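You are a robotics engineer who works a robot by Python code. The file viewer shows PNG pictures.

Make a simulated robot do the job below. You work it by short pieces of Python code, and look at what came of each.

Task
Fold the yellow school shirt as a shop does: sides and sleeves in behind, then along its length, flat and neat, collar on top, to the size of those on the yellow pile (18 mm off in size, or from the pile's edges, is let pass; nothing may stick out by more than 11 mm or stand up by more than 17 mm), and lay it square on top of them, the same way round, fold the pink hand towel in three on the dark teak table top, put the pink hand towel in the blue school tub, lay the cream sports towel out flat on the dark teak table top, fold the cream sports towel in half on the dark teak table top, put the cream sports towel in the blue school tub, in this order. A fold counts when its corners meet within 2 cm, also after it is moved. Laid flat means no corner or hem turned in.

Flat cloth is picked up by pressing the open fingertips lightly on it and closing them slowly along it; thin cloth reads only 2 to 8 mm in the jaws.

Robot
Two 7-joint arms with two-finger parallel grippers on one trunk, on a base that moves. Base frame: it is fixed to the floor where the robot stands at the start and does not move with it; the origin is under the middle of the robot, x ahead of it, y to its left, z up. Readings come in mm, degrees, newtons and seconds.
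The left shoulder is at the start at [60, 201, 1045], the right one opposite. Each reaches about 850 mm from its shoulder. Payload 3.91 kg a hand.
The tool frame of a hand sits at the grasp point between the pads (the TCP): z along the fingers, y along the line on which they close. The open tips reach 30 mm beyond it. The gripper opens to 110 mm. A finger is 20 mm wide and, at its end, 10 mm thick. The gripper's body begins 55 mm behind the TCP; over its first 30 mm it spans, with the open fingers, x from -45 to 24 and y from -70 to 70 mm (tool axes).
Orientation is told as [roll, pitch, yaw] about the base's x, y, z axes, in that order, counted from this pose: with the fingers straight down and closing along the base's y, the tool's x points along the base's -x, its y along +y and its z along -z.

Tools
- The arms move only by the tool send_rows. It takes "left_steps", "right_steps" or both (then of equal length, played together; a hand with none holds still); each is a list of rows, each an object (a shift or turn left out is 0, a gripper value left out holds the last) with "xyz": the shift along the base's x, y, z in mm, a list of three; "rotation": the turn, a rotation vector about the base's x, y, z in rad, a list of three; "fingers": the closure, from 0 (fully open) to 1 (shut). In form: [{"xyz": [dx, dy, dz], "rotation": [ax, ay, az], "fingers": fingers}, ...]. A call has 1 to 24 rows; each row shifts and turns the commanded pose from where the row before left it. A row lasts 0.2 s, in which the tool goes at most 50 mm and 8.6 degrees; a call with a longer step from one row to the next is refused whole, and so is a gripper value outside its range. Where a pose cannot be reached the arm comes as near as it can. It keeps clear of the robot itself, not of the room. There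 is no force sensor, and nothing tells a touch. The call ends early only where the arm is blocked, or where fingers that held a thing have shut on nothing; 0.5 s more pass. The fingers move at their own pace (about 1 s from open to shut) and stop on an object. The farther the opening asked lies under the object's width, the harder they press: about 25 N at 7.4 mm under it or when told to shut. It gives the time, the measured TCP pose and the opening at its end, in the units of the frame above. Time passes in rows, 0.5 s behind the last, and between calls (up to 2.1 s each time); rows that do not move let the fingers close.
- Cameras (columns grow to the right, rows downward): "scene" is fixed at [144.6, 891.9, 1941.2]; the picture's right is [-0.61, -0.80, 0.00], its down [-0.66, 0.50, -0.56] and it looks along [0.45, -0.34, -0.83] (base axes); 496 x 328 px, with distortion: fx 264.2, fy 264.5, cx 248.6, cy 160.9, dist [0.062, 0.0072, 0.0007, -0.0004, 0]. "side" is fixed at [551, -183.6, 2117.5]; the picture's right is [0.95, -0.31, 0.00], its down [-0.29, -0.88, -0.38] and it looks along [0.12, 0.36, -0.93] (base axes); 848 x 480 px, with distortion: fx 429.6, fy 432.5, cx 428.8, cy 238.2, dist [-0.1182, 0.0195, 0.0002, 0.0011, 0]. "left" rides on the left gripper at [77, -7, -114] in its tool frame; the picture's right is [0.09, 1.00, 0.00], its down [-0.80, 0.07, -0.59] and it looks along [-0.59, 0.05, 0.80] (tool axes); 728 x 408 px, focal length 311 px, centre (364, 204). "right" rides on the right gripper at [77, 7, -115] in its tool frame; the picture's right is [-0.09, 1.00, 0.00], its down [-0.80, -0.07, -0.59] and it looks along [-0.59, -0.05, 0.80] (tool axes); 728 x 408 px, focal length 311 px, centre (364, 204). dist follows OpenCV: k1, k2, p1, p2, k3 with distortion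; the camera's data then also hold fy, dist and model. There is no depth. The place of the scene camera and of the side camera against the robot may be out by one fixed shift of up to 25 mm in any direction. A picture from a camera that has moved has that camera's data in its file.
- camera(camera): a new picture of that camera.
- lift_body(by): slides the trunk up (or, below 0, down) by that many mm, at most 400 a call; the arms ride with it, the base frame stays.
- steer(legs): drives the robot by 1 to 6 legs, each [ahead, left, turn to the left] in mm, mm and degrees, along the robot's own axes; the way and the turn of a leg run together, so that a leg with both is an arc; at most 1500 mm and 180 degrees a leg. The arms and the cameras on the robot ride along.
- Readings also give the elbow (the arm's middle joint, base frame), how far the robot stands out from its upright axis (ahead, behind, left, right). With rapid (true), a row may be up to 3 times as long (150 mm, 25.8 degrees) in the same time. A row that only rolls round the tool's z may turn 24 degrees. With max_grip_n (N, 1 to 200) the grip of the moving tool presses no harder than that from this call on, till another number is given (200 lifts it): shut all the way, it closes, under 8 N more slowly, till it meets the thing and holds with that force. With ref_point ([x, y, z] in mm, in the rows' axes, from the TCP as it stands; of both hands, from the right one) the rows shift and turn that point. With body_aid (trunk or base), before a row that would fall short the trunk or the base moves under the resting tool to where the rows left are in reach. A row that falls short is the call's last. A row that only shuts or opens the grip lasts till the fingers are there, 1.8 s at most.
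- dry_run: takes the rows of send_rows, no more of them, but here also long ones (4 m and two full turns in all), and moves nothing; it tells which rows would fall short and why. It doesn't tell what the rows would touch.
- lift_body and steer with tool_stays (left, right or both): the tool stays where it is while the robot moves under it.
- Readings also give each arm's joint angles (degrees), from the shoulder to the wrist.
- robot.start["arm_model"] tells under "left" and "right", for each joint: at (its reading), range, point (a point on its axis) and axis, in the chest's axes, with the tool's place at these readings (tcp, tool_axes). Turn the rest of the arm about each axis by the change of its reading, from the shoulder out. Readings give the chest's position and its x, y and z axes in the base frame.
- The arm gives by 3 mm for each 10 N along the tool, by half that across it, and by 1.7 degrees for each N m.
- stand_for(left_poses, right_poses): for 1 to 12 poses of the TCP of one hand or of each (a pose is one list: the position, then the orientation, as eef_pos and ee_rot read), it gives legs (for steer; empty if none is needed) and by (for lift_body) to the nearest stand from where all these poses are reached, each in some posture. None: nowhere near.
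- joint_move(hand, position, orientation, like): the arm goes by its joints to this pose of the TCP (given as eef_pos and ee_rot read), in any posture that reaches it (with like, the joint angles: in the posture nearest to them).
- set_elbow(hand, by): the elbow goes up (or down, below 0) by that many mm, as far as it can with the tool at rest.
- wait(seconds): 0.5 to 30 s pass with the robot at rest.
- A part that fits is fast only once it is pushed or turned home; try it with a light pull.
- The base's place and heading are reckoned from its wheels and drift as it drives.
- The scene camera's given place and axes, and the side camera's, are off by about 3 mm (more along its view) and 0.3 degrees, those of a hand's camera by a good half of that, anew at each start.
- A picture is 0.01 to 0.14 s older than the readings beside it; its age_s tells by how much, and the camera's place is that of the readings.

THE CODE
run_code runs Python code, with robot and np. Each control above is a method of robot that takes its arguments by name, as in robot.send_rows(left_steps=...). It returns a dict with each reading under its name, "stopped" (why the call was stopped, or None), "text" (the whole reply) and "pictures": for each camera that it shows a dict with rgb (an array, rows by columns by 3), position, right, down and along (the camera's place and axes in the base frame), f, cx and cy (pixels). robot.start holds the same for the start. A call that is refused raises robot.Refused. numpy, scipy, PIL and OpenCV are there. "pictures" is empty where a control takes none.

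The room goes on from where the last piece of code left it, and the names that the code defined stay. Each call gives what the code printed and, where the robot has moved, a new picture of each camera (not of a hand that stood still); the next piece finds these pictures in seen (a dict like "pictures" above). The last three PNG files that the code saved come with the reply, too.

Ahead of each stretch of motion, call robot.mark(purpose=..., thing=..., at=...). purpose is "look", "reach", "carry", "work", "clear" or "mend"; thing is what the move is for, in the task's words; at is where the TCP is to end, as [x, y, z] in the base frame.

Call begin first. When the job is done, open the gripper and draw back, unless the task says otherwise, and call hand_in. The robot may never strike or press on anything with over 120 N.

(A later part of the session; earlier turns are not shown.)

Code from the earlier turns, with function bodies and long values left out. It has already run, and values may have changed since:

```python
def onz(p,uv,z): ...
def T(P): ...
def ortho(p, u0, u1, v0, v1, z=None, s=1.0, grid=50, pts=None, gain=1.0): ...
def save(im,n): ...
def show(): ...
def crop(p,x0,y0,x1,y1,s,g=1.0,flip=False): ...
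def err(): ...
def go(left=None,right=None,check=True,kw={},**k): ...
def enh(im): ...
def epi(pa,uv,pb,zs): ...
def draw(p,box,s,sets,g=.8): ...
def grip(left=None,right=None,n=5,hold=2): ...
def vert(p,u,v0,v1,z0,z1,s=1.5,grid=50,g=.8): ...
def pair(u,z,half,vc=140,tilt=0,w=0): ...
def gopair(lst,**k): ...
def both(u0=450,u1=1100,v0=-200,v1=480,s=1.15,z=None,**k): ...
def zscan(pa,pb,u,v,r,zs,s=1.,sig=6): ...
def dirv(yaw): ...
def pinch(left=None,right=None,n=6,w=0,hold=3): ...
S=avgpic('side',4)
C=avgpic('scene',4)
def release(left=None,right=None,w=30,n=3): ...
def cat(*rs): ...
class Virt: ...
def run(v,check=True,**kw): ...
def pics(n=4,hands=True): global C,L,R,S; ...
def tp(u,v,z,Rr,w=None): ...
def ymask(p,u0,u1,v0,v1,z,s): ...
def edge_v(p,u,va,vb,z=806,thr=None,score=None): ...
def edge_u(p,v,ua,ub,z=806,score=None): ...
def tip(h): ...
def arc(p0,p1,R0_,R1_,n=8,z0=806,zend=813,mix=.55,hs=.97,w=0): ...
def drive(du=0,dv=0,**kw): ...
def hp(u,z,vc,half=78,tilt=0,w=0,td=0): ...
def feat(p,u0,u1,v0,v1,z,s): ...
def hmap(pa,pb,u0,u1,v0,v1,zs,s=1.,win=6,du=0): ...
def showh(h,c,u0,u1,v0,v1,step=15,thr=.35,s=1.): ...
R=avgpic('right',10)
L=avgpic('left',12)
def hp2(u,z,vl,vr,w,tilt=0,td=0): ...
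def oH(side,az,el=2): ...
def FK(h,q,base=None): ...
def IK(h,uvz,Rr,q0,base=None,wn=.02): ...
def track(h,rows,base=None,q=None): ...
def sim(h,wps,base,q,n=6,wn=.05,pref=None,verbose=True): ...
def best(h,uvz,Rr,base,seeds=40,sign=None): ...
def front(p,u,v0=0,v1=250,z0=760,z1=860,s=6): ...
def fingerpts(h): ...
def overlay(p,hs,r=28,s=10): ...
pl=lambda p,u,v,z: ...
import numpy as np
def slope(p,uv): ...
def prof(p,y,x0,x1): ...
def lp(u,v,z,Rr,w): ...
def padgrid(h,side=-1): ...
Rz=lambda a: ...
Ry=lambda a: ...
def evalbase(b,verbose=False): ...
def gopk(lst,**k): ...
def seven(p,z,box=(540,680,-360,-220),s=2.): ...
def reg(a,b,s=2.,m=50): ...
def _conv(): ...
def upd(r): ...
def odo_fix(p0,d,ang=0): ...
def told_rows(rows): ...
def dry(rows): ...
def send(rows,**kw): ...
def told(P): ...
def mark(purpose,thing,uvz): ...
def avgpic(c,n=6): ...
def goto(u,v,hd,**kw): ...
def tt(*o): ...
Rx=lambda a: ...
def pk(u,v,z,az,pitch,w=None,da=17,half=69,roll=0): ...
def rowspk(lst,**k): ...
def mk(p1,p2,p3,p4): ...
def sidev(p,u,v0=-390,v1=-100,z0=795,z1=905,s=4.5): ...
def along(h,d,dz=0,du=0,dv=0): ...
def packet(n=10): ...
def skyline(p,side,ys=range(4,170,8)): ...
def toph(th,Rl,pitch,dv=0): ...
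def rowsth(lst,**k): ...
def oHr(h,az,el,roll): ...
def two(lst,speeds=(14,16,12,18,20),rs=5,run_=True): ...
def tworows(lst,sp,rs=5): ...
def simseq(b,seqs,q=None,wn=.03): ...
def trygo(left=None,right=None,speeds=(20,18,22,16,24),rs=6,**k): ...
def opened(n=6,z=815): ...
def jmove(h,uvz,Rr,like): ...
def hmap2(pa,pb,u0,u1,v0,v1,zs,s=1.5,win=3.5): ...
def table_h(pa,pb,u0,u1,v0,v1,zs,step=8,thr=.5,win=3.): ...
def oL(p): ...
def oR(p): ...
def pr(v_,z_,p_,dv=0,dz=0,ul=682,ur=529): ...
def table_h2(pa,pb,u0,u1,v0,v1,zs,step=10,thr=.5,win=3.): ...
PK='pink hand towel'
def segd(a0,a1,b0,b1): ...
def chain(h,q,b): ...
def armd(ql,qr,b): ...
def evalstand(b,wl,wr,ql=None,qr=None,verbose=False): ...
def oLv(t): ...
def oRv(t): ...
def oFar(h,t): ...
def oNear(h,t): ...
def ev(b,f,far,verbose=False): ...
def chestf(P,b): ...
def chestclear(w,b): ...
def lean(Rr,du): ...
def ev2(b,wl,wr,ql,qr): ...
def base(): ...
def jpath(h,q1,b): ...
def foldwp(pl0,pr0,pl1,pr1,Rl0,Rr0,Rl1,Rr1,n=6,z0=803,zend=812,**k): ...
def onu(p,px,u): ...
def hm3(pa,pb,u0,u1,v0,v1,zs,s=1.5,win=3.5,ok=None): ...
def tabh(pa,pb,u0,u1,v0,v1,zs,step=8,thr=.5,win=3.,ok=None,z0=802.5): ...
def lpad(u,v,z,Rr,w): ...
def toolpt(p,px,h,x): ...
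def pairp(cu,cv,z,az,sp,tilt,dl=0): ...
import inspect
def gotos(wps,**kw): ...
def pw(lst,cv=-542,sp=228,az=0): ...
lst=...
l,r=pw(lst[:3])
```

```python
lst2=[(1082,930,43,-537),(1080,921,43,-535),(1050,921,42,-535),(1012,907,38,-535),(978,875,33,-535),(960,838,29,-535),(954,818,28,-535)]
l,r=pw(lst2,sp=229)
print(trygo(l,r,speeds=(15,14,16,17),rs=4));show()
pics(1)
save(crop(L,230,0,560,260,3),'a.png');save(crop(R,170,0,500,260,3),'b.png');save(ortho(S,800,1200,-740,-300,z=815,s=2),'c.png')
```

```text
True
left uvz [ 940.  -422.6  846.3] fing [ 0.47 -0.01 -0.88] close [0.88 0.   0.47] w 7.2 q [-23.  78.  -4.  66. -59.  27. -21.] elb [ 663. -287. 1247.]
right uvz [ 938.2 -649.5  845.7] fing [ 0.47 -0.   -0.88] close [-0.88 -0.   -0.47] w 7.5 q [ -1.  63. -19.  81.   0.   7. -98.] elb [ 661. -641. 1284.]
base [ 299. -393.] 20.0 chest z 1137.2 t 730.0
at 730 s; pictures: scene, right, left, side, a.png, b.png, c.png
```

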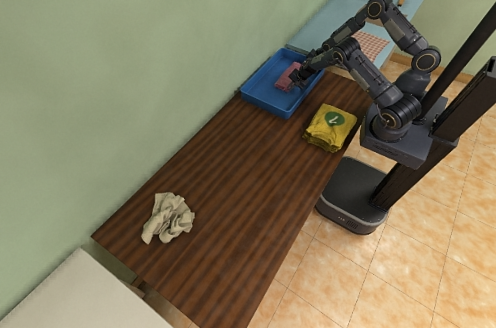

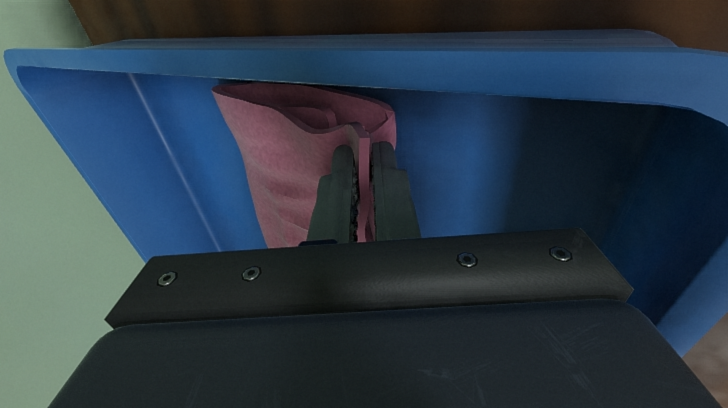

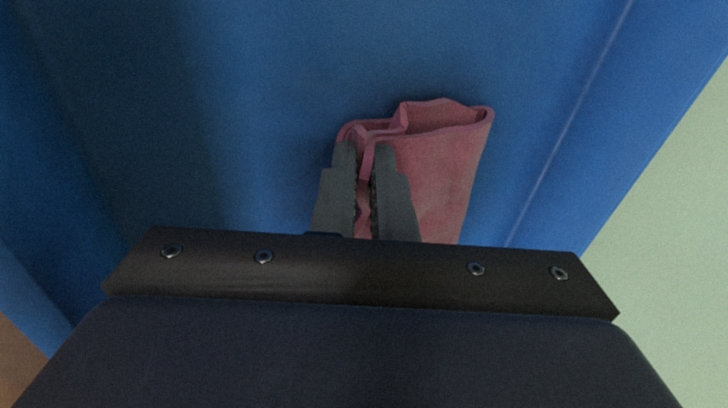

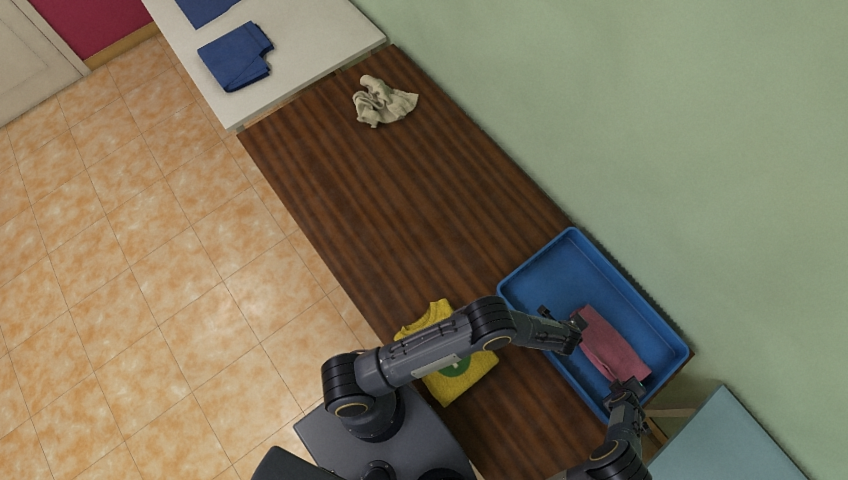

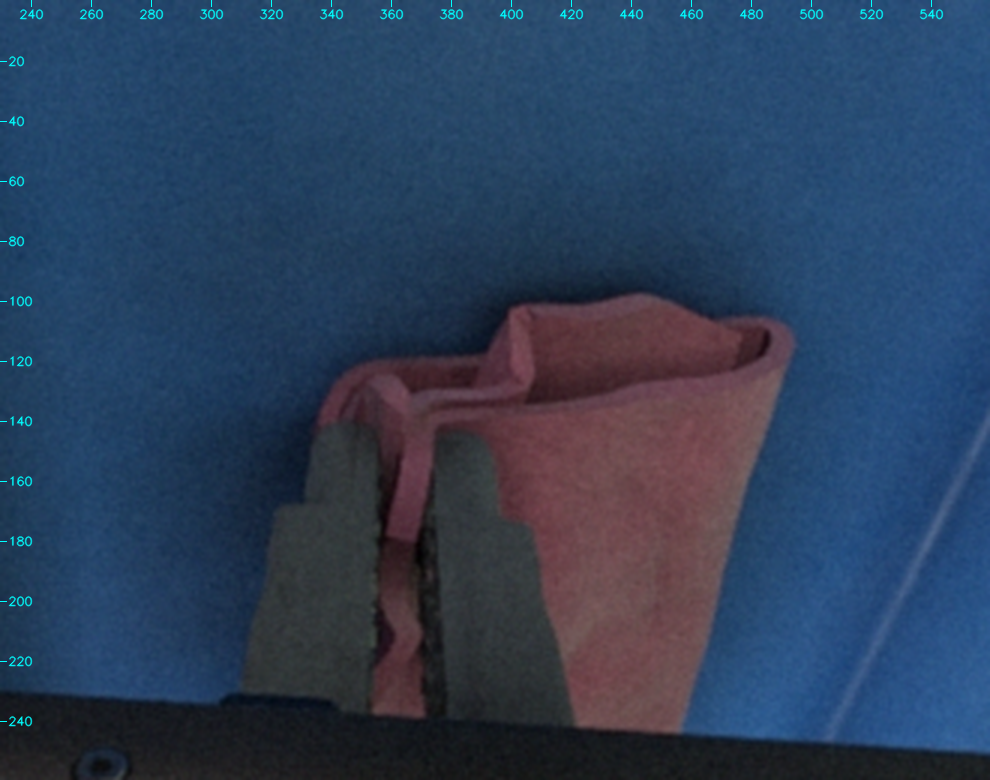

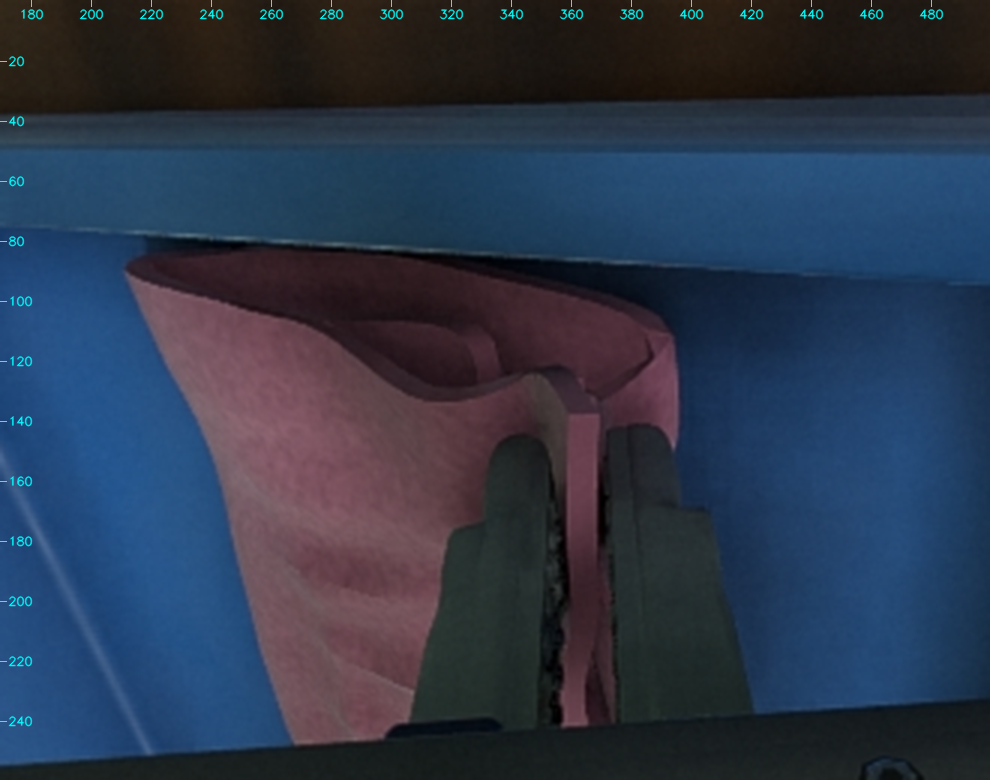

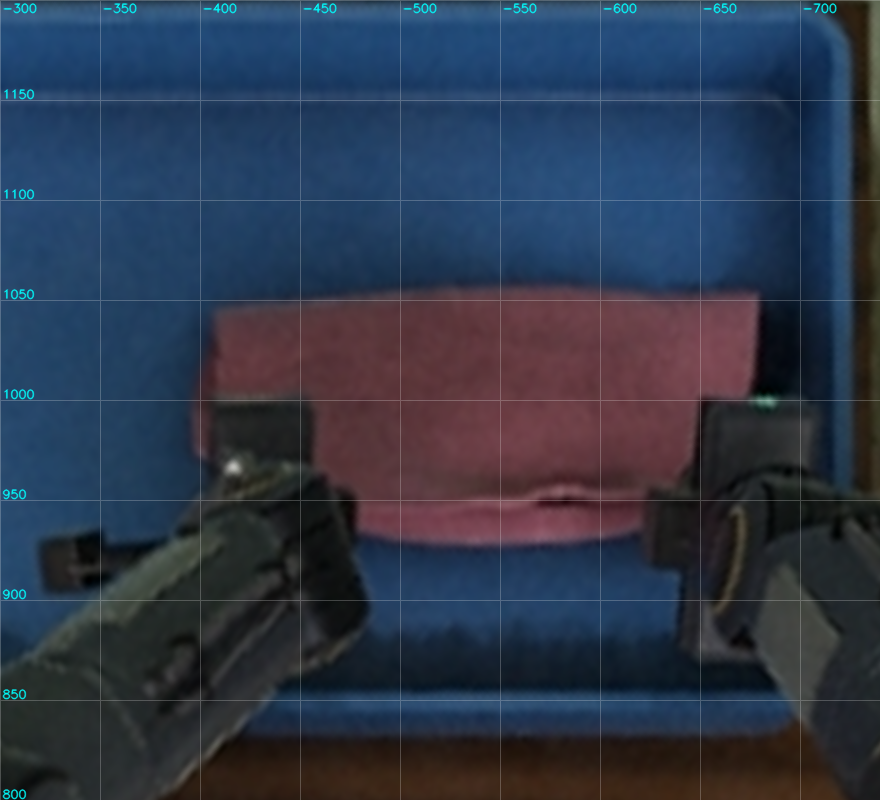

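```python
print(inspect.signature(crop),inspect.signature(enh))
save(crop(R,200,70,410,160,7,gamma=.6),'a.png');save(crop(L,320,80,510,170,7,gamma=.7),'b.png')
for n,px,zs in [('far fold R',(213,90),(810,815,820)),('bottom edge mid',(300,85),(806,810)),('bottom near',(392,110),(806,810)),('inner',(280,107),(810,815,820)),('inner2',(328,110),(810,815,820))]:
    print(n,[np.round(T(onz(R,px,z))) for z in zs])
for n,px,zs in [('far fold L',(492,113),(810,815,820)),('bottom edge',(370,119),(806,810)),('inner end',(475,108),(810,815)),('inner mid',(445,99),(810,815)),('inner wr',(403,103),(810,815,820))]:
    print(n,[np.round(T(onz(L,px,z))) for z in zs])
```

```text
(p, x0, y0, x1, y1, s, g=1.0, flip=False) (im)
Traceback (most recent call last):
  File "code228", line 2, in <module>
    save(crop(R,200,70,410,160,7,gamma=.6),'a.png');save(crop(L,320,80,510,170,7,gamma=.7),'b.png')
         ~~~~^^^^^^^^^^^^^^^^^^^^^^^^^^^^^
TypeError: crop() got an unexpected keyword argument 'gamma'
at 730 s; pictures: none, as the robot has not moved
```

```python
save(crop(R,200,70,410,160,7,1.7),'a.png');save(crop(L,320,80,510,170,7,1.4),'b.png')
for n,px,zs in [('far fold R',(213,90),(810,815,820)),('bottom edge mid',(300,85),(806,810)),('bottom near',(392,110),(806,810)),('inner',(280,107),(810,815,820)),('inner2',(328,110),(810,815,820))]:
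    print(n,[np.round(T(onz(R,px,z))) for z in zs])
for n,px,zs in [('far fold L',(492,113),(810,815,820)),('bottom edge',(370,119),(806,810)),('inner end',(475,108),(810,815)),('inner mid',(445,99),(810,815)),('inner wr',(403,103),(810,815,820))]:
    print(n,[np.round(T(onz(L,px,z))) for z in zs])
```

```text
far fold R [array([1065., -676.,  810.]), array([1058., -678.,  815.]), array([1051., -680.,  820.])]
bottom edge mid [array([ 996., -682.,  806.]), array([ 992., -683.,  810.])]
bottom near [array([ 941., -672.,  806.]), array([ 939., -674.,  810.])]
inner [array([1010., -669.,  810.]), array([1005., -672.,  815.]), array([1000., -674.,  820.])]
inner2 [array([ 976., -671.,  810.]), array([ 973., -673.,  815.]), array([ 969., -675.,  820.])]
far fold L [array([1053., -412.,  810.]), array([1047., -409.,  815.]), array([1040., -407.,  820.])]
bottom edge [array([ 963., -408.,  806.]), array([ 961., -406.,  810.])]
inner end [array([1036., -407.,  810.]), array([1030., -404.,  815.])]
inner mid [array([1009., -399.,  810.]), array([1004., -397.,  815.])]
inner wr [array([ 980., -399.,  810.]), array([ 976., -397.,  815.]), array([ 973., -395.,  820.])]
at 730 s; pictures: a.png, b.png
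```

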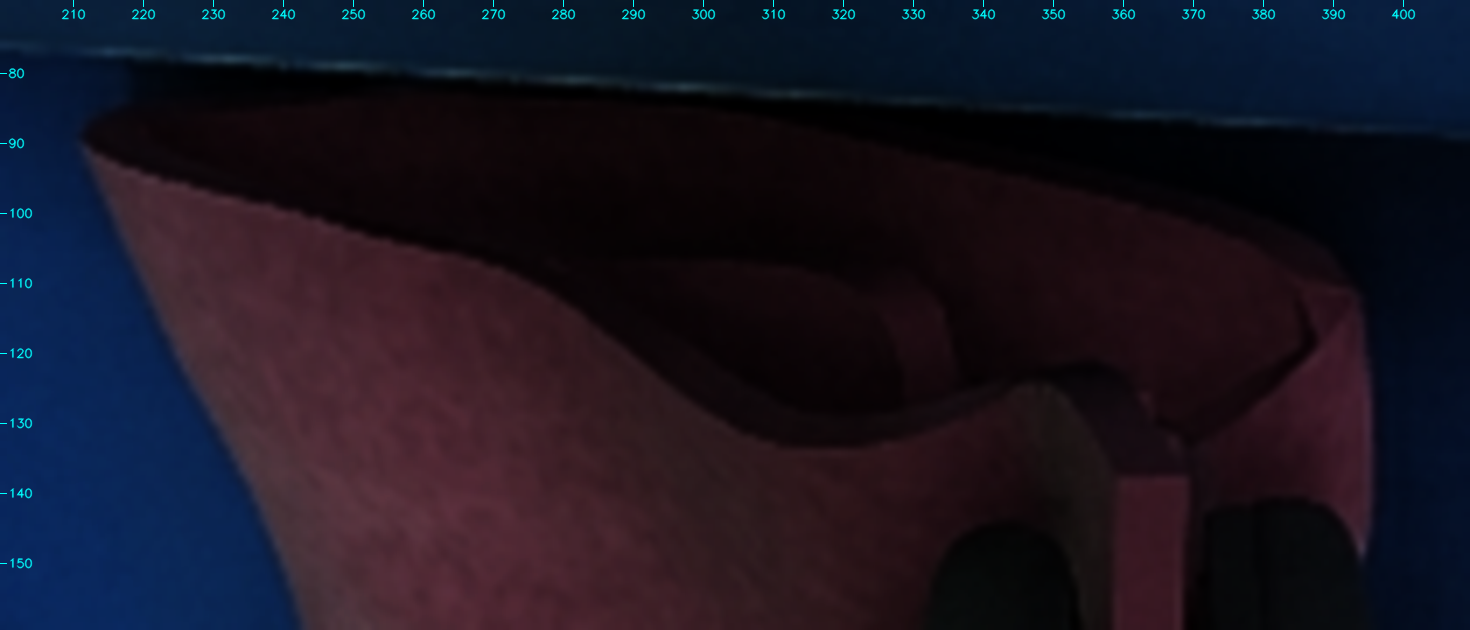

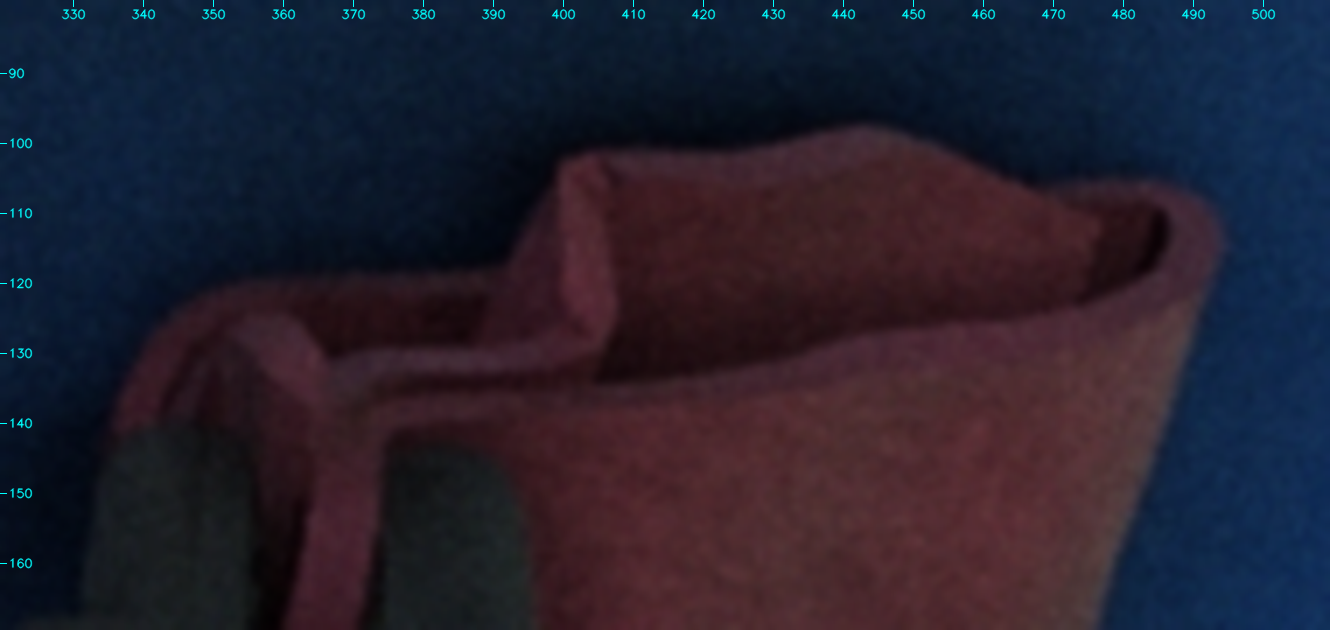

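```python
l,r=pw([(946,826,27),(928,827,25)],cv=-535,sp=230)
print(trygo(l,r,speeds=(9,10,8),rs=3));show()
pics(1)
save(crop(R,180,60,420,200,6,.65),'a.png');save(crop(L,310,60,550,200,6,.75),'b.png');save(ortho(S,800,1200,-740,-300,z=815,s=2),'c.png')
```

```text
True
left uvz [ 915.8 -421.4  855.4] fing [ 0.42 -0.   -0.91] close [0.91 0.   0.42] w 7.2 q [-23.  75.  -2.  71. -57.  29. -23.] elb [ 659. -279. 1265.]
right uvz [ 914.  -650.3  854.6] fing [ 0.43 -0.   -0.9 ] close [-0.9  -0.   -0.43] w 7.5 q [ -2.  60. -19.  86.  -0.   8. -98.] elb [ 651. -643. 1302.]
base [ 299. -393.] 20.0 chest z 1137.0 t 731.3
at 732 s; pictures: scene, right, left, side, a.png, b.png, c.png
```

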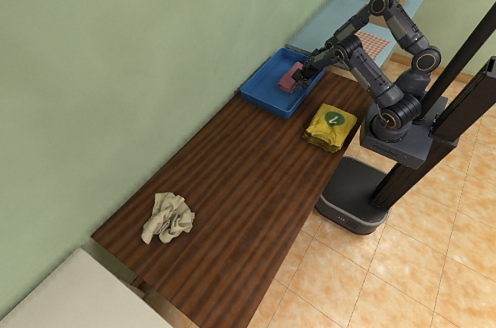

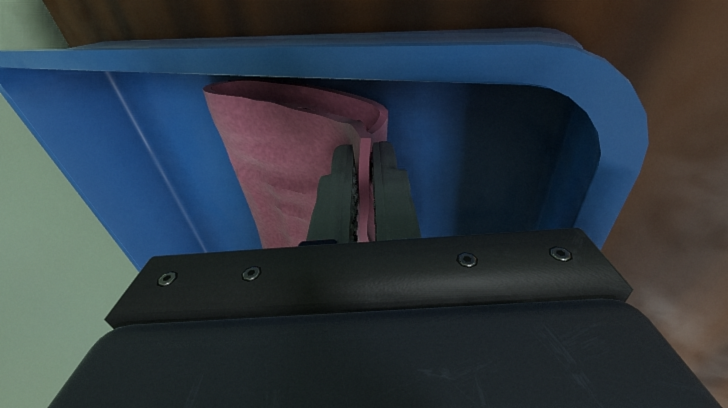

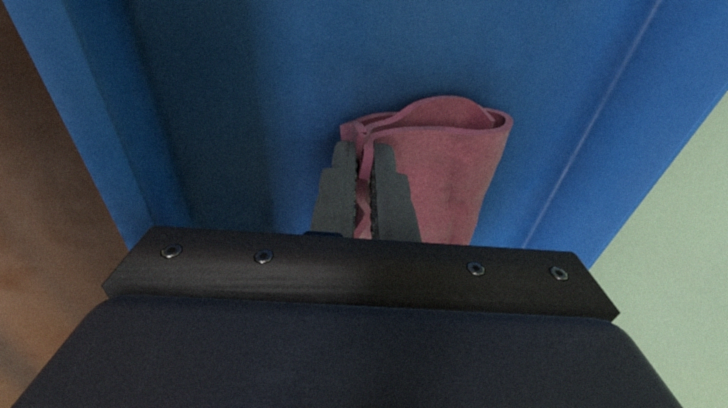

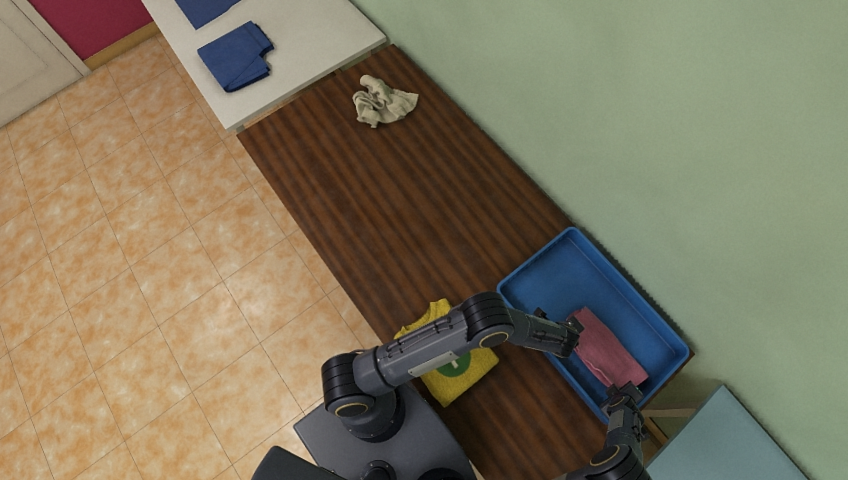

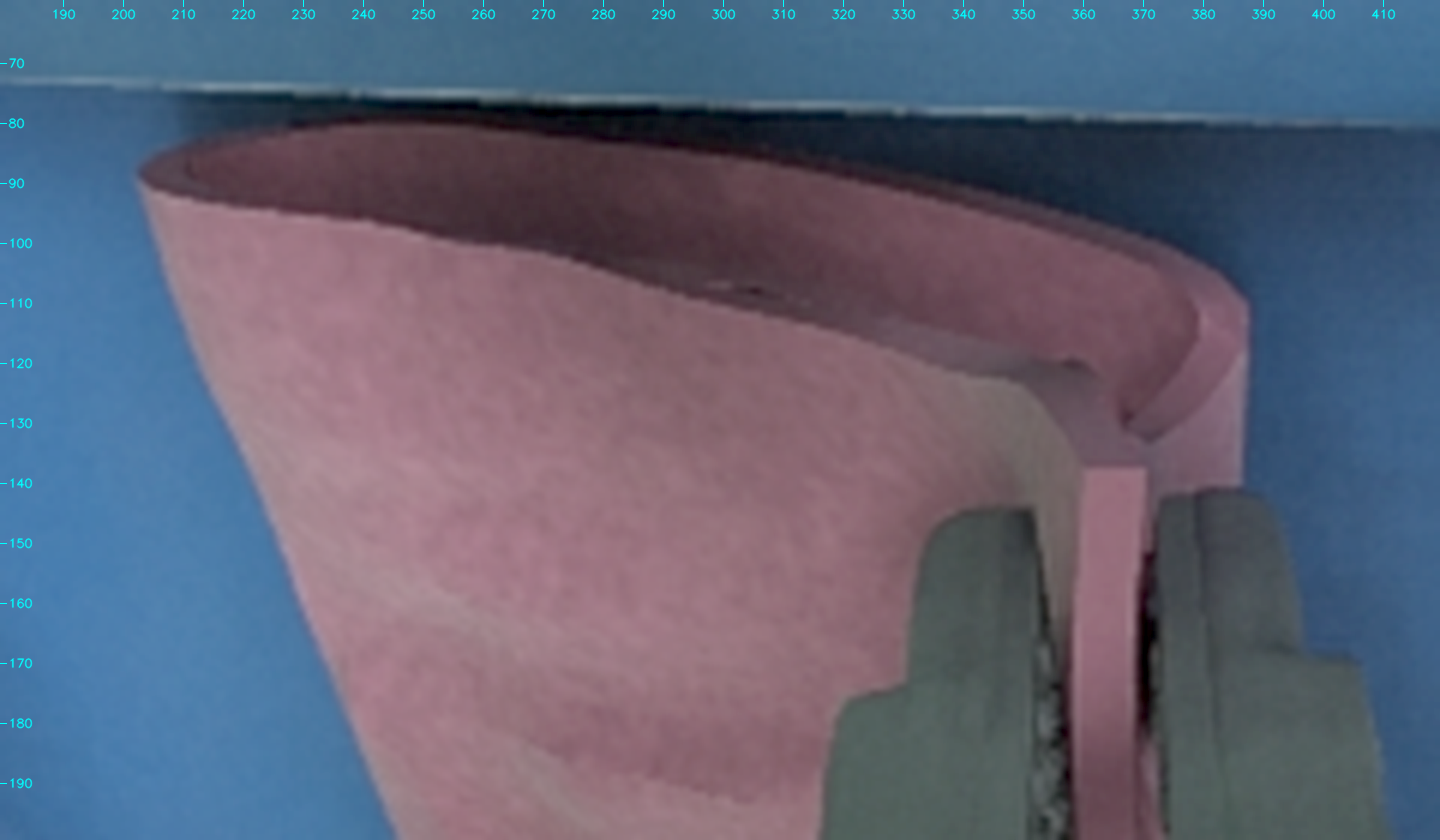

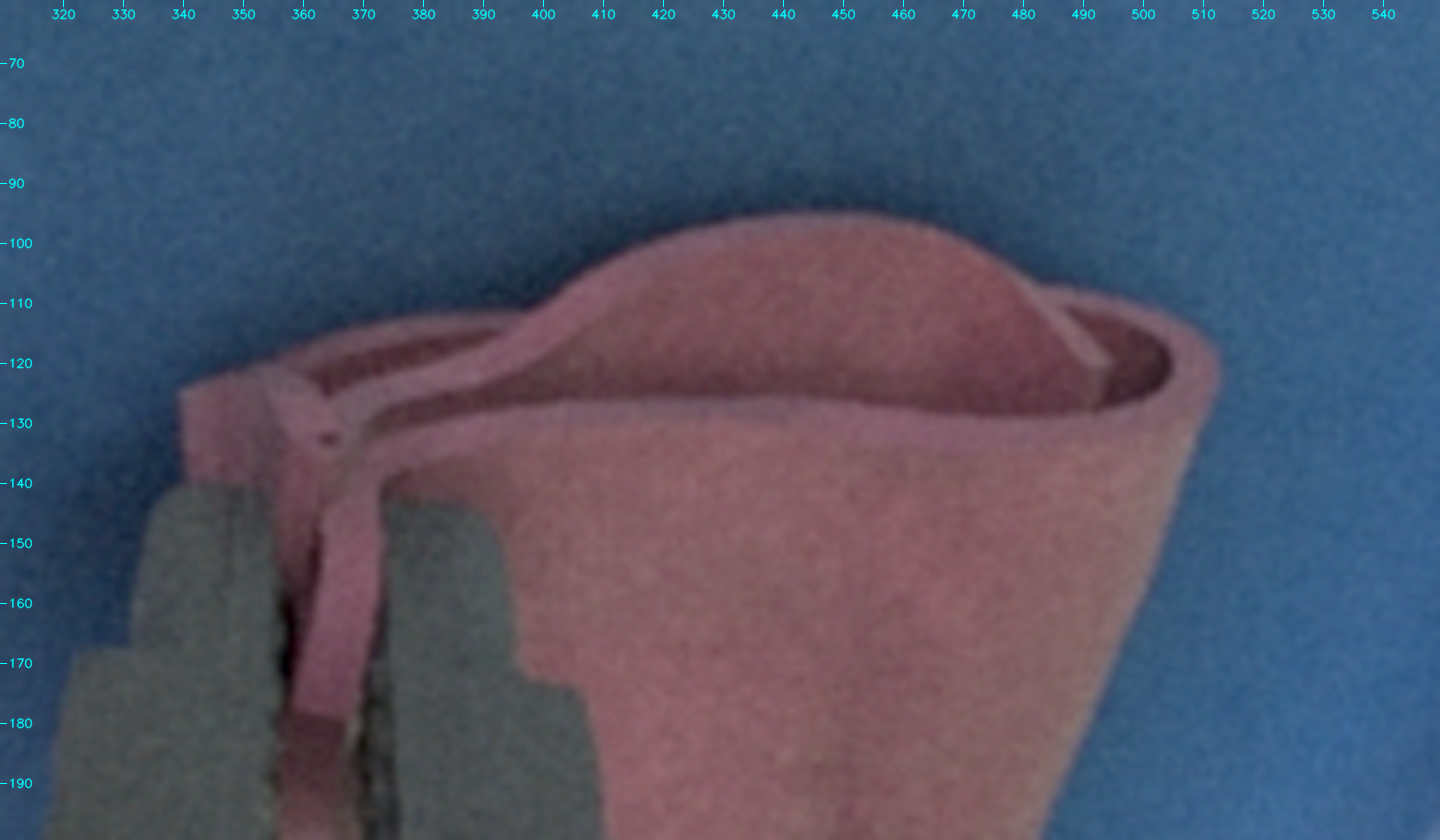

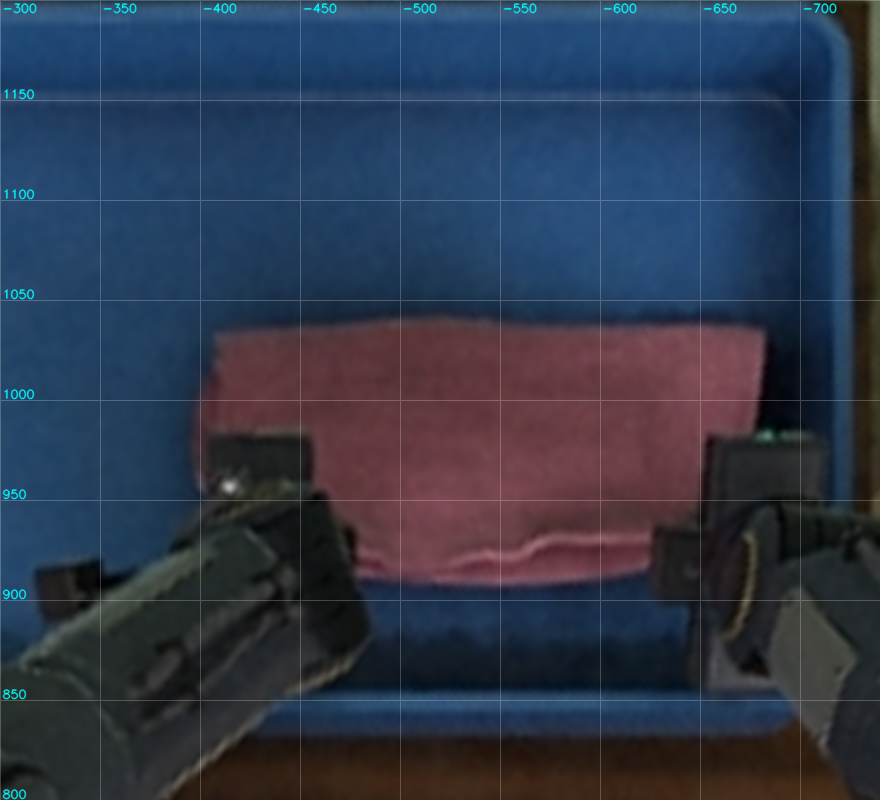

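```python
mark('clear',PK,(880,-420,945))
send(release(left=(-3,0,1),right=(-3,0,1),w=28,n=3))
l,r=pw([(912,845,22),(900,880,18),(895,915,15)],cv=-535,sp=230)
l=[(a,b,30) for a,b,c in l];r=[(a,b,30) for a,b,c in r]
print(trygo(l,r,speeds=(16,18,14),rs=4));show()
pics(1)
save(crop(R,180,20,480,220,5,.65),'a.png');save(crop(L,260,20,560,220,5,.75),'b.png');save(ortho(S,800,1200,-740,-300,z=815,s=2),'c.png')
```

```text
True
left uvz [ 887.9 -421.3  944.1] fing [ 0.26 -0.01 -0.97] close [0.97 0.   0.26] w 31.1 q [-19.  64.   9.  72. -46.  47. -37.] elb [ 645. -235. 1312.]
right uvz [ 886.6 -650.5  944.8] fing [ 0.26 -0.   -0.97] close [-0.97  0.   -0.26] w 30.6 q [-10.  48. -25.  86.   1.  31. -97.] elb [ 609. -629. 1363.]
base [ 299. -393.] 20.0 chest z 1137.5 t 734.3
at 734 s; pictures: scene, right, left, side, a.png, b.png, c.png
```

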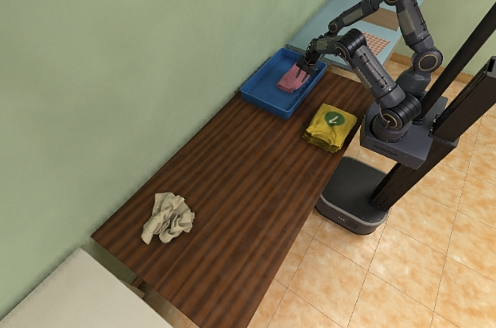

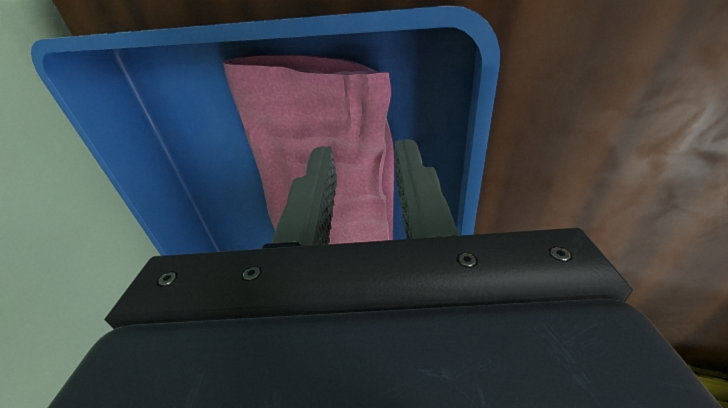

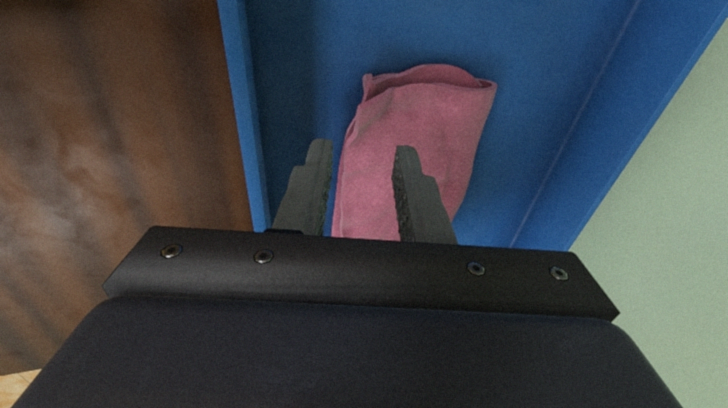

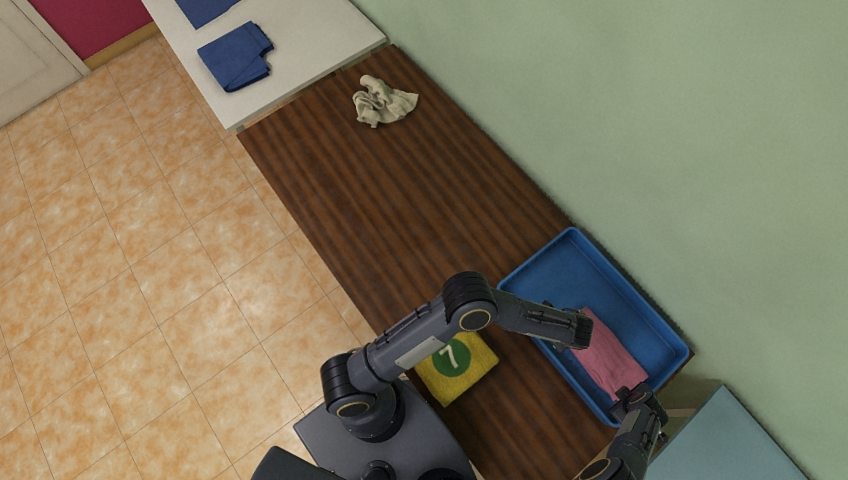

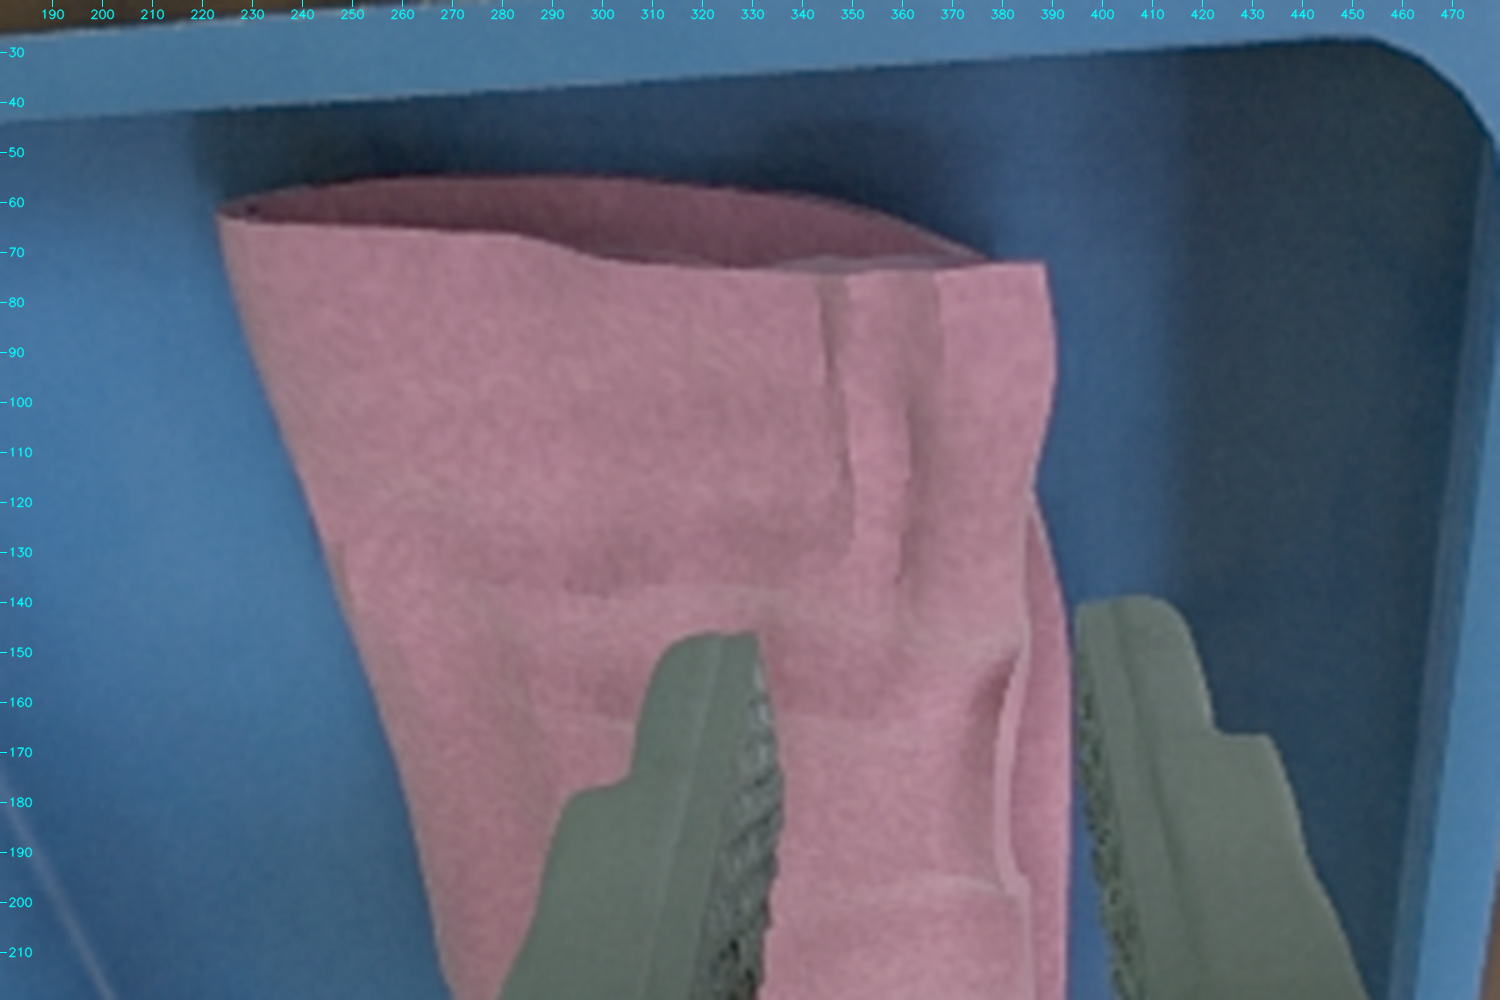

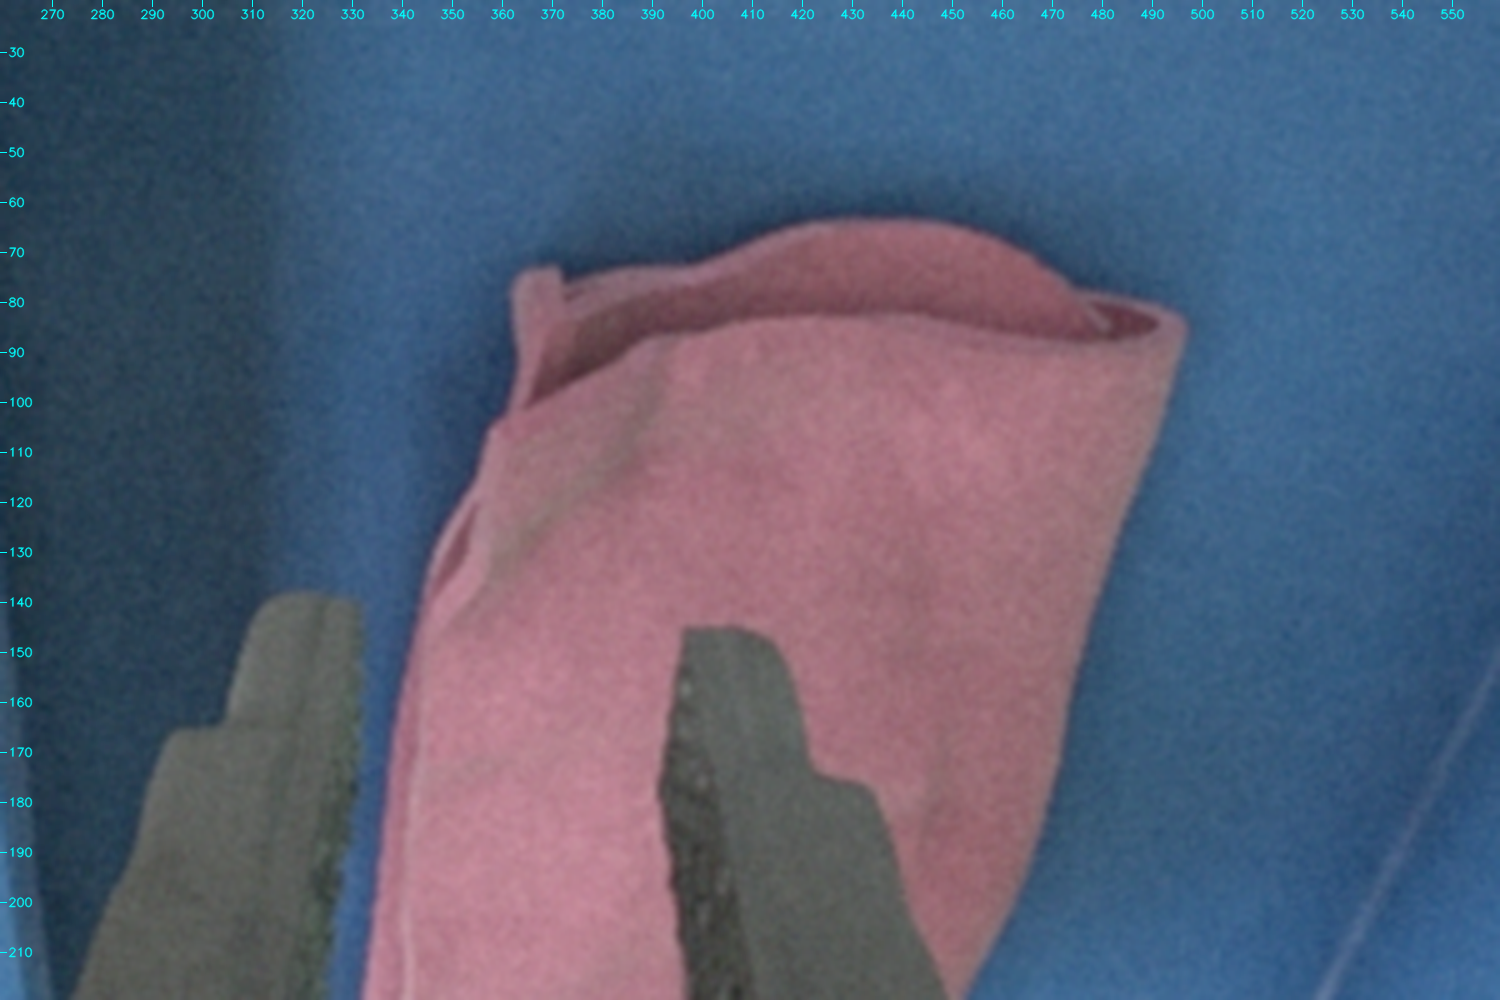

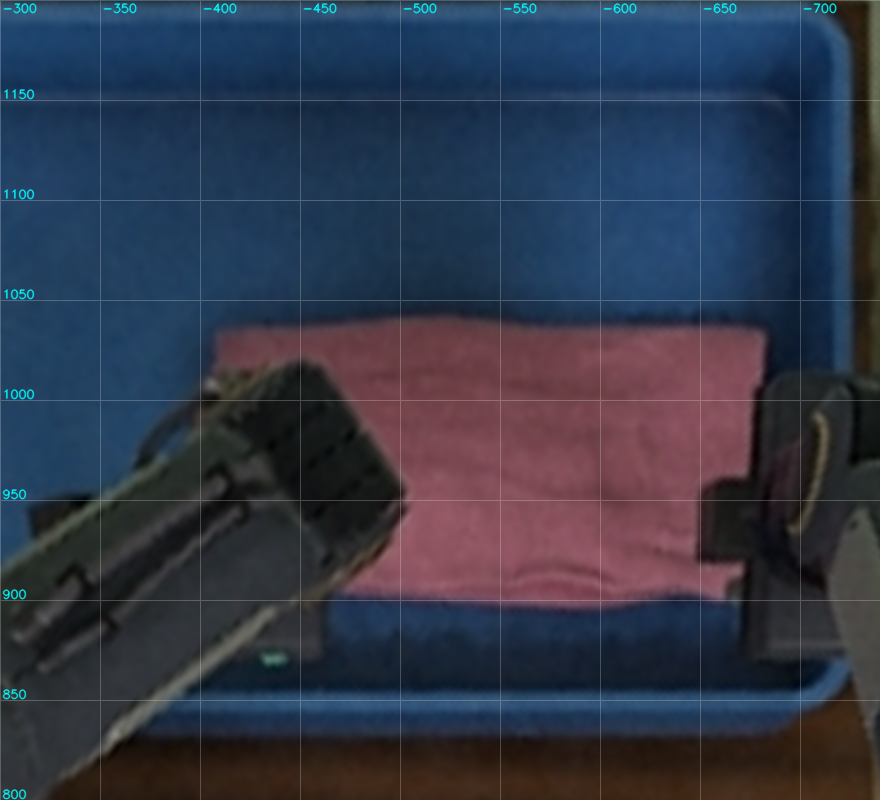

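```python
for n,px,zs in [('top corner L',(358,105),(815,820,825,830)),('fold1 end L',(366,74),(810,815,820)),('inner corner',(481,85),(810,814,818)),('fold2 L',(494,84),(810,814,818)),('top edge',(390,87),(818,825)),('top edge2',(435,83),(818,825))]:
    print(n,[np.round(T(onz(L,px,z))) for z in zs])
for n,px,zs in [('top corner R',(388,72),(815,820,825)),('fold1 end R',(377,71),(808,812)),('fold2 R',(225,62),(812,816,820))]:
    print(n,[np.round(T(onz(R,px,z))) for z in zs])
save(ortho(L,860,1080,-560,-370,z=816,s=5,grid=20,gain=1.5),'a.png');save(ortho(R,860,1080,-710,-520,z=816,s=5,grid=20,gain=1.5),'b.png');save(crop(C,262,55,322,105,16),'c.png')
```

```text
top corner L [array([ 917., -430.,  815.]), array([ 916., -428.,  820.]), array([ 914., -426.,  825.]), array([ 913., -424.,  830.])]
fold1 end L [array([ 923., -407.,  810.]), array([ 921., -406.,  815.]), array([ 920., -405.,  820.])]
inner corner [array([1028., -414.,  810.]), array([1025., -413.,  814.]), array([1022., -411.,  818.])]
fold2 L [array([1040., -413.,  810.]), array([1037., -412.,  814.]), array([1034., -410.,  818.])]
top edge [array([ 941., -414.,  818.]), array([ 938., -412.,  825.])]
top edge2 [array([ 979., -411.,  818.]), array([ 975., -409.,  825.])]
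top corner R [array([ 900., -668.,  815.]), array([ 899., -670.,  820.]), array([ 898., -671.,  825.])]
fold1 end R [array([ 910., -668.,  808.]), array([ 909., -669.,  812.])]
fold2 R [array([1040., -679.,  812.]), array([1037., -680.,  816.]), array([1034., -681.,  820.])]
at 734 s; pictures: a.png, b.png, c.png
```

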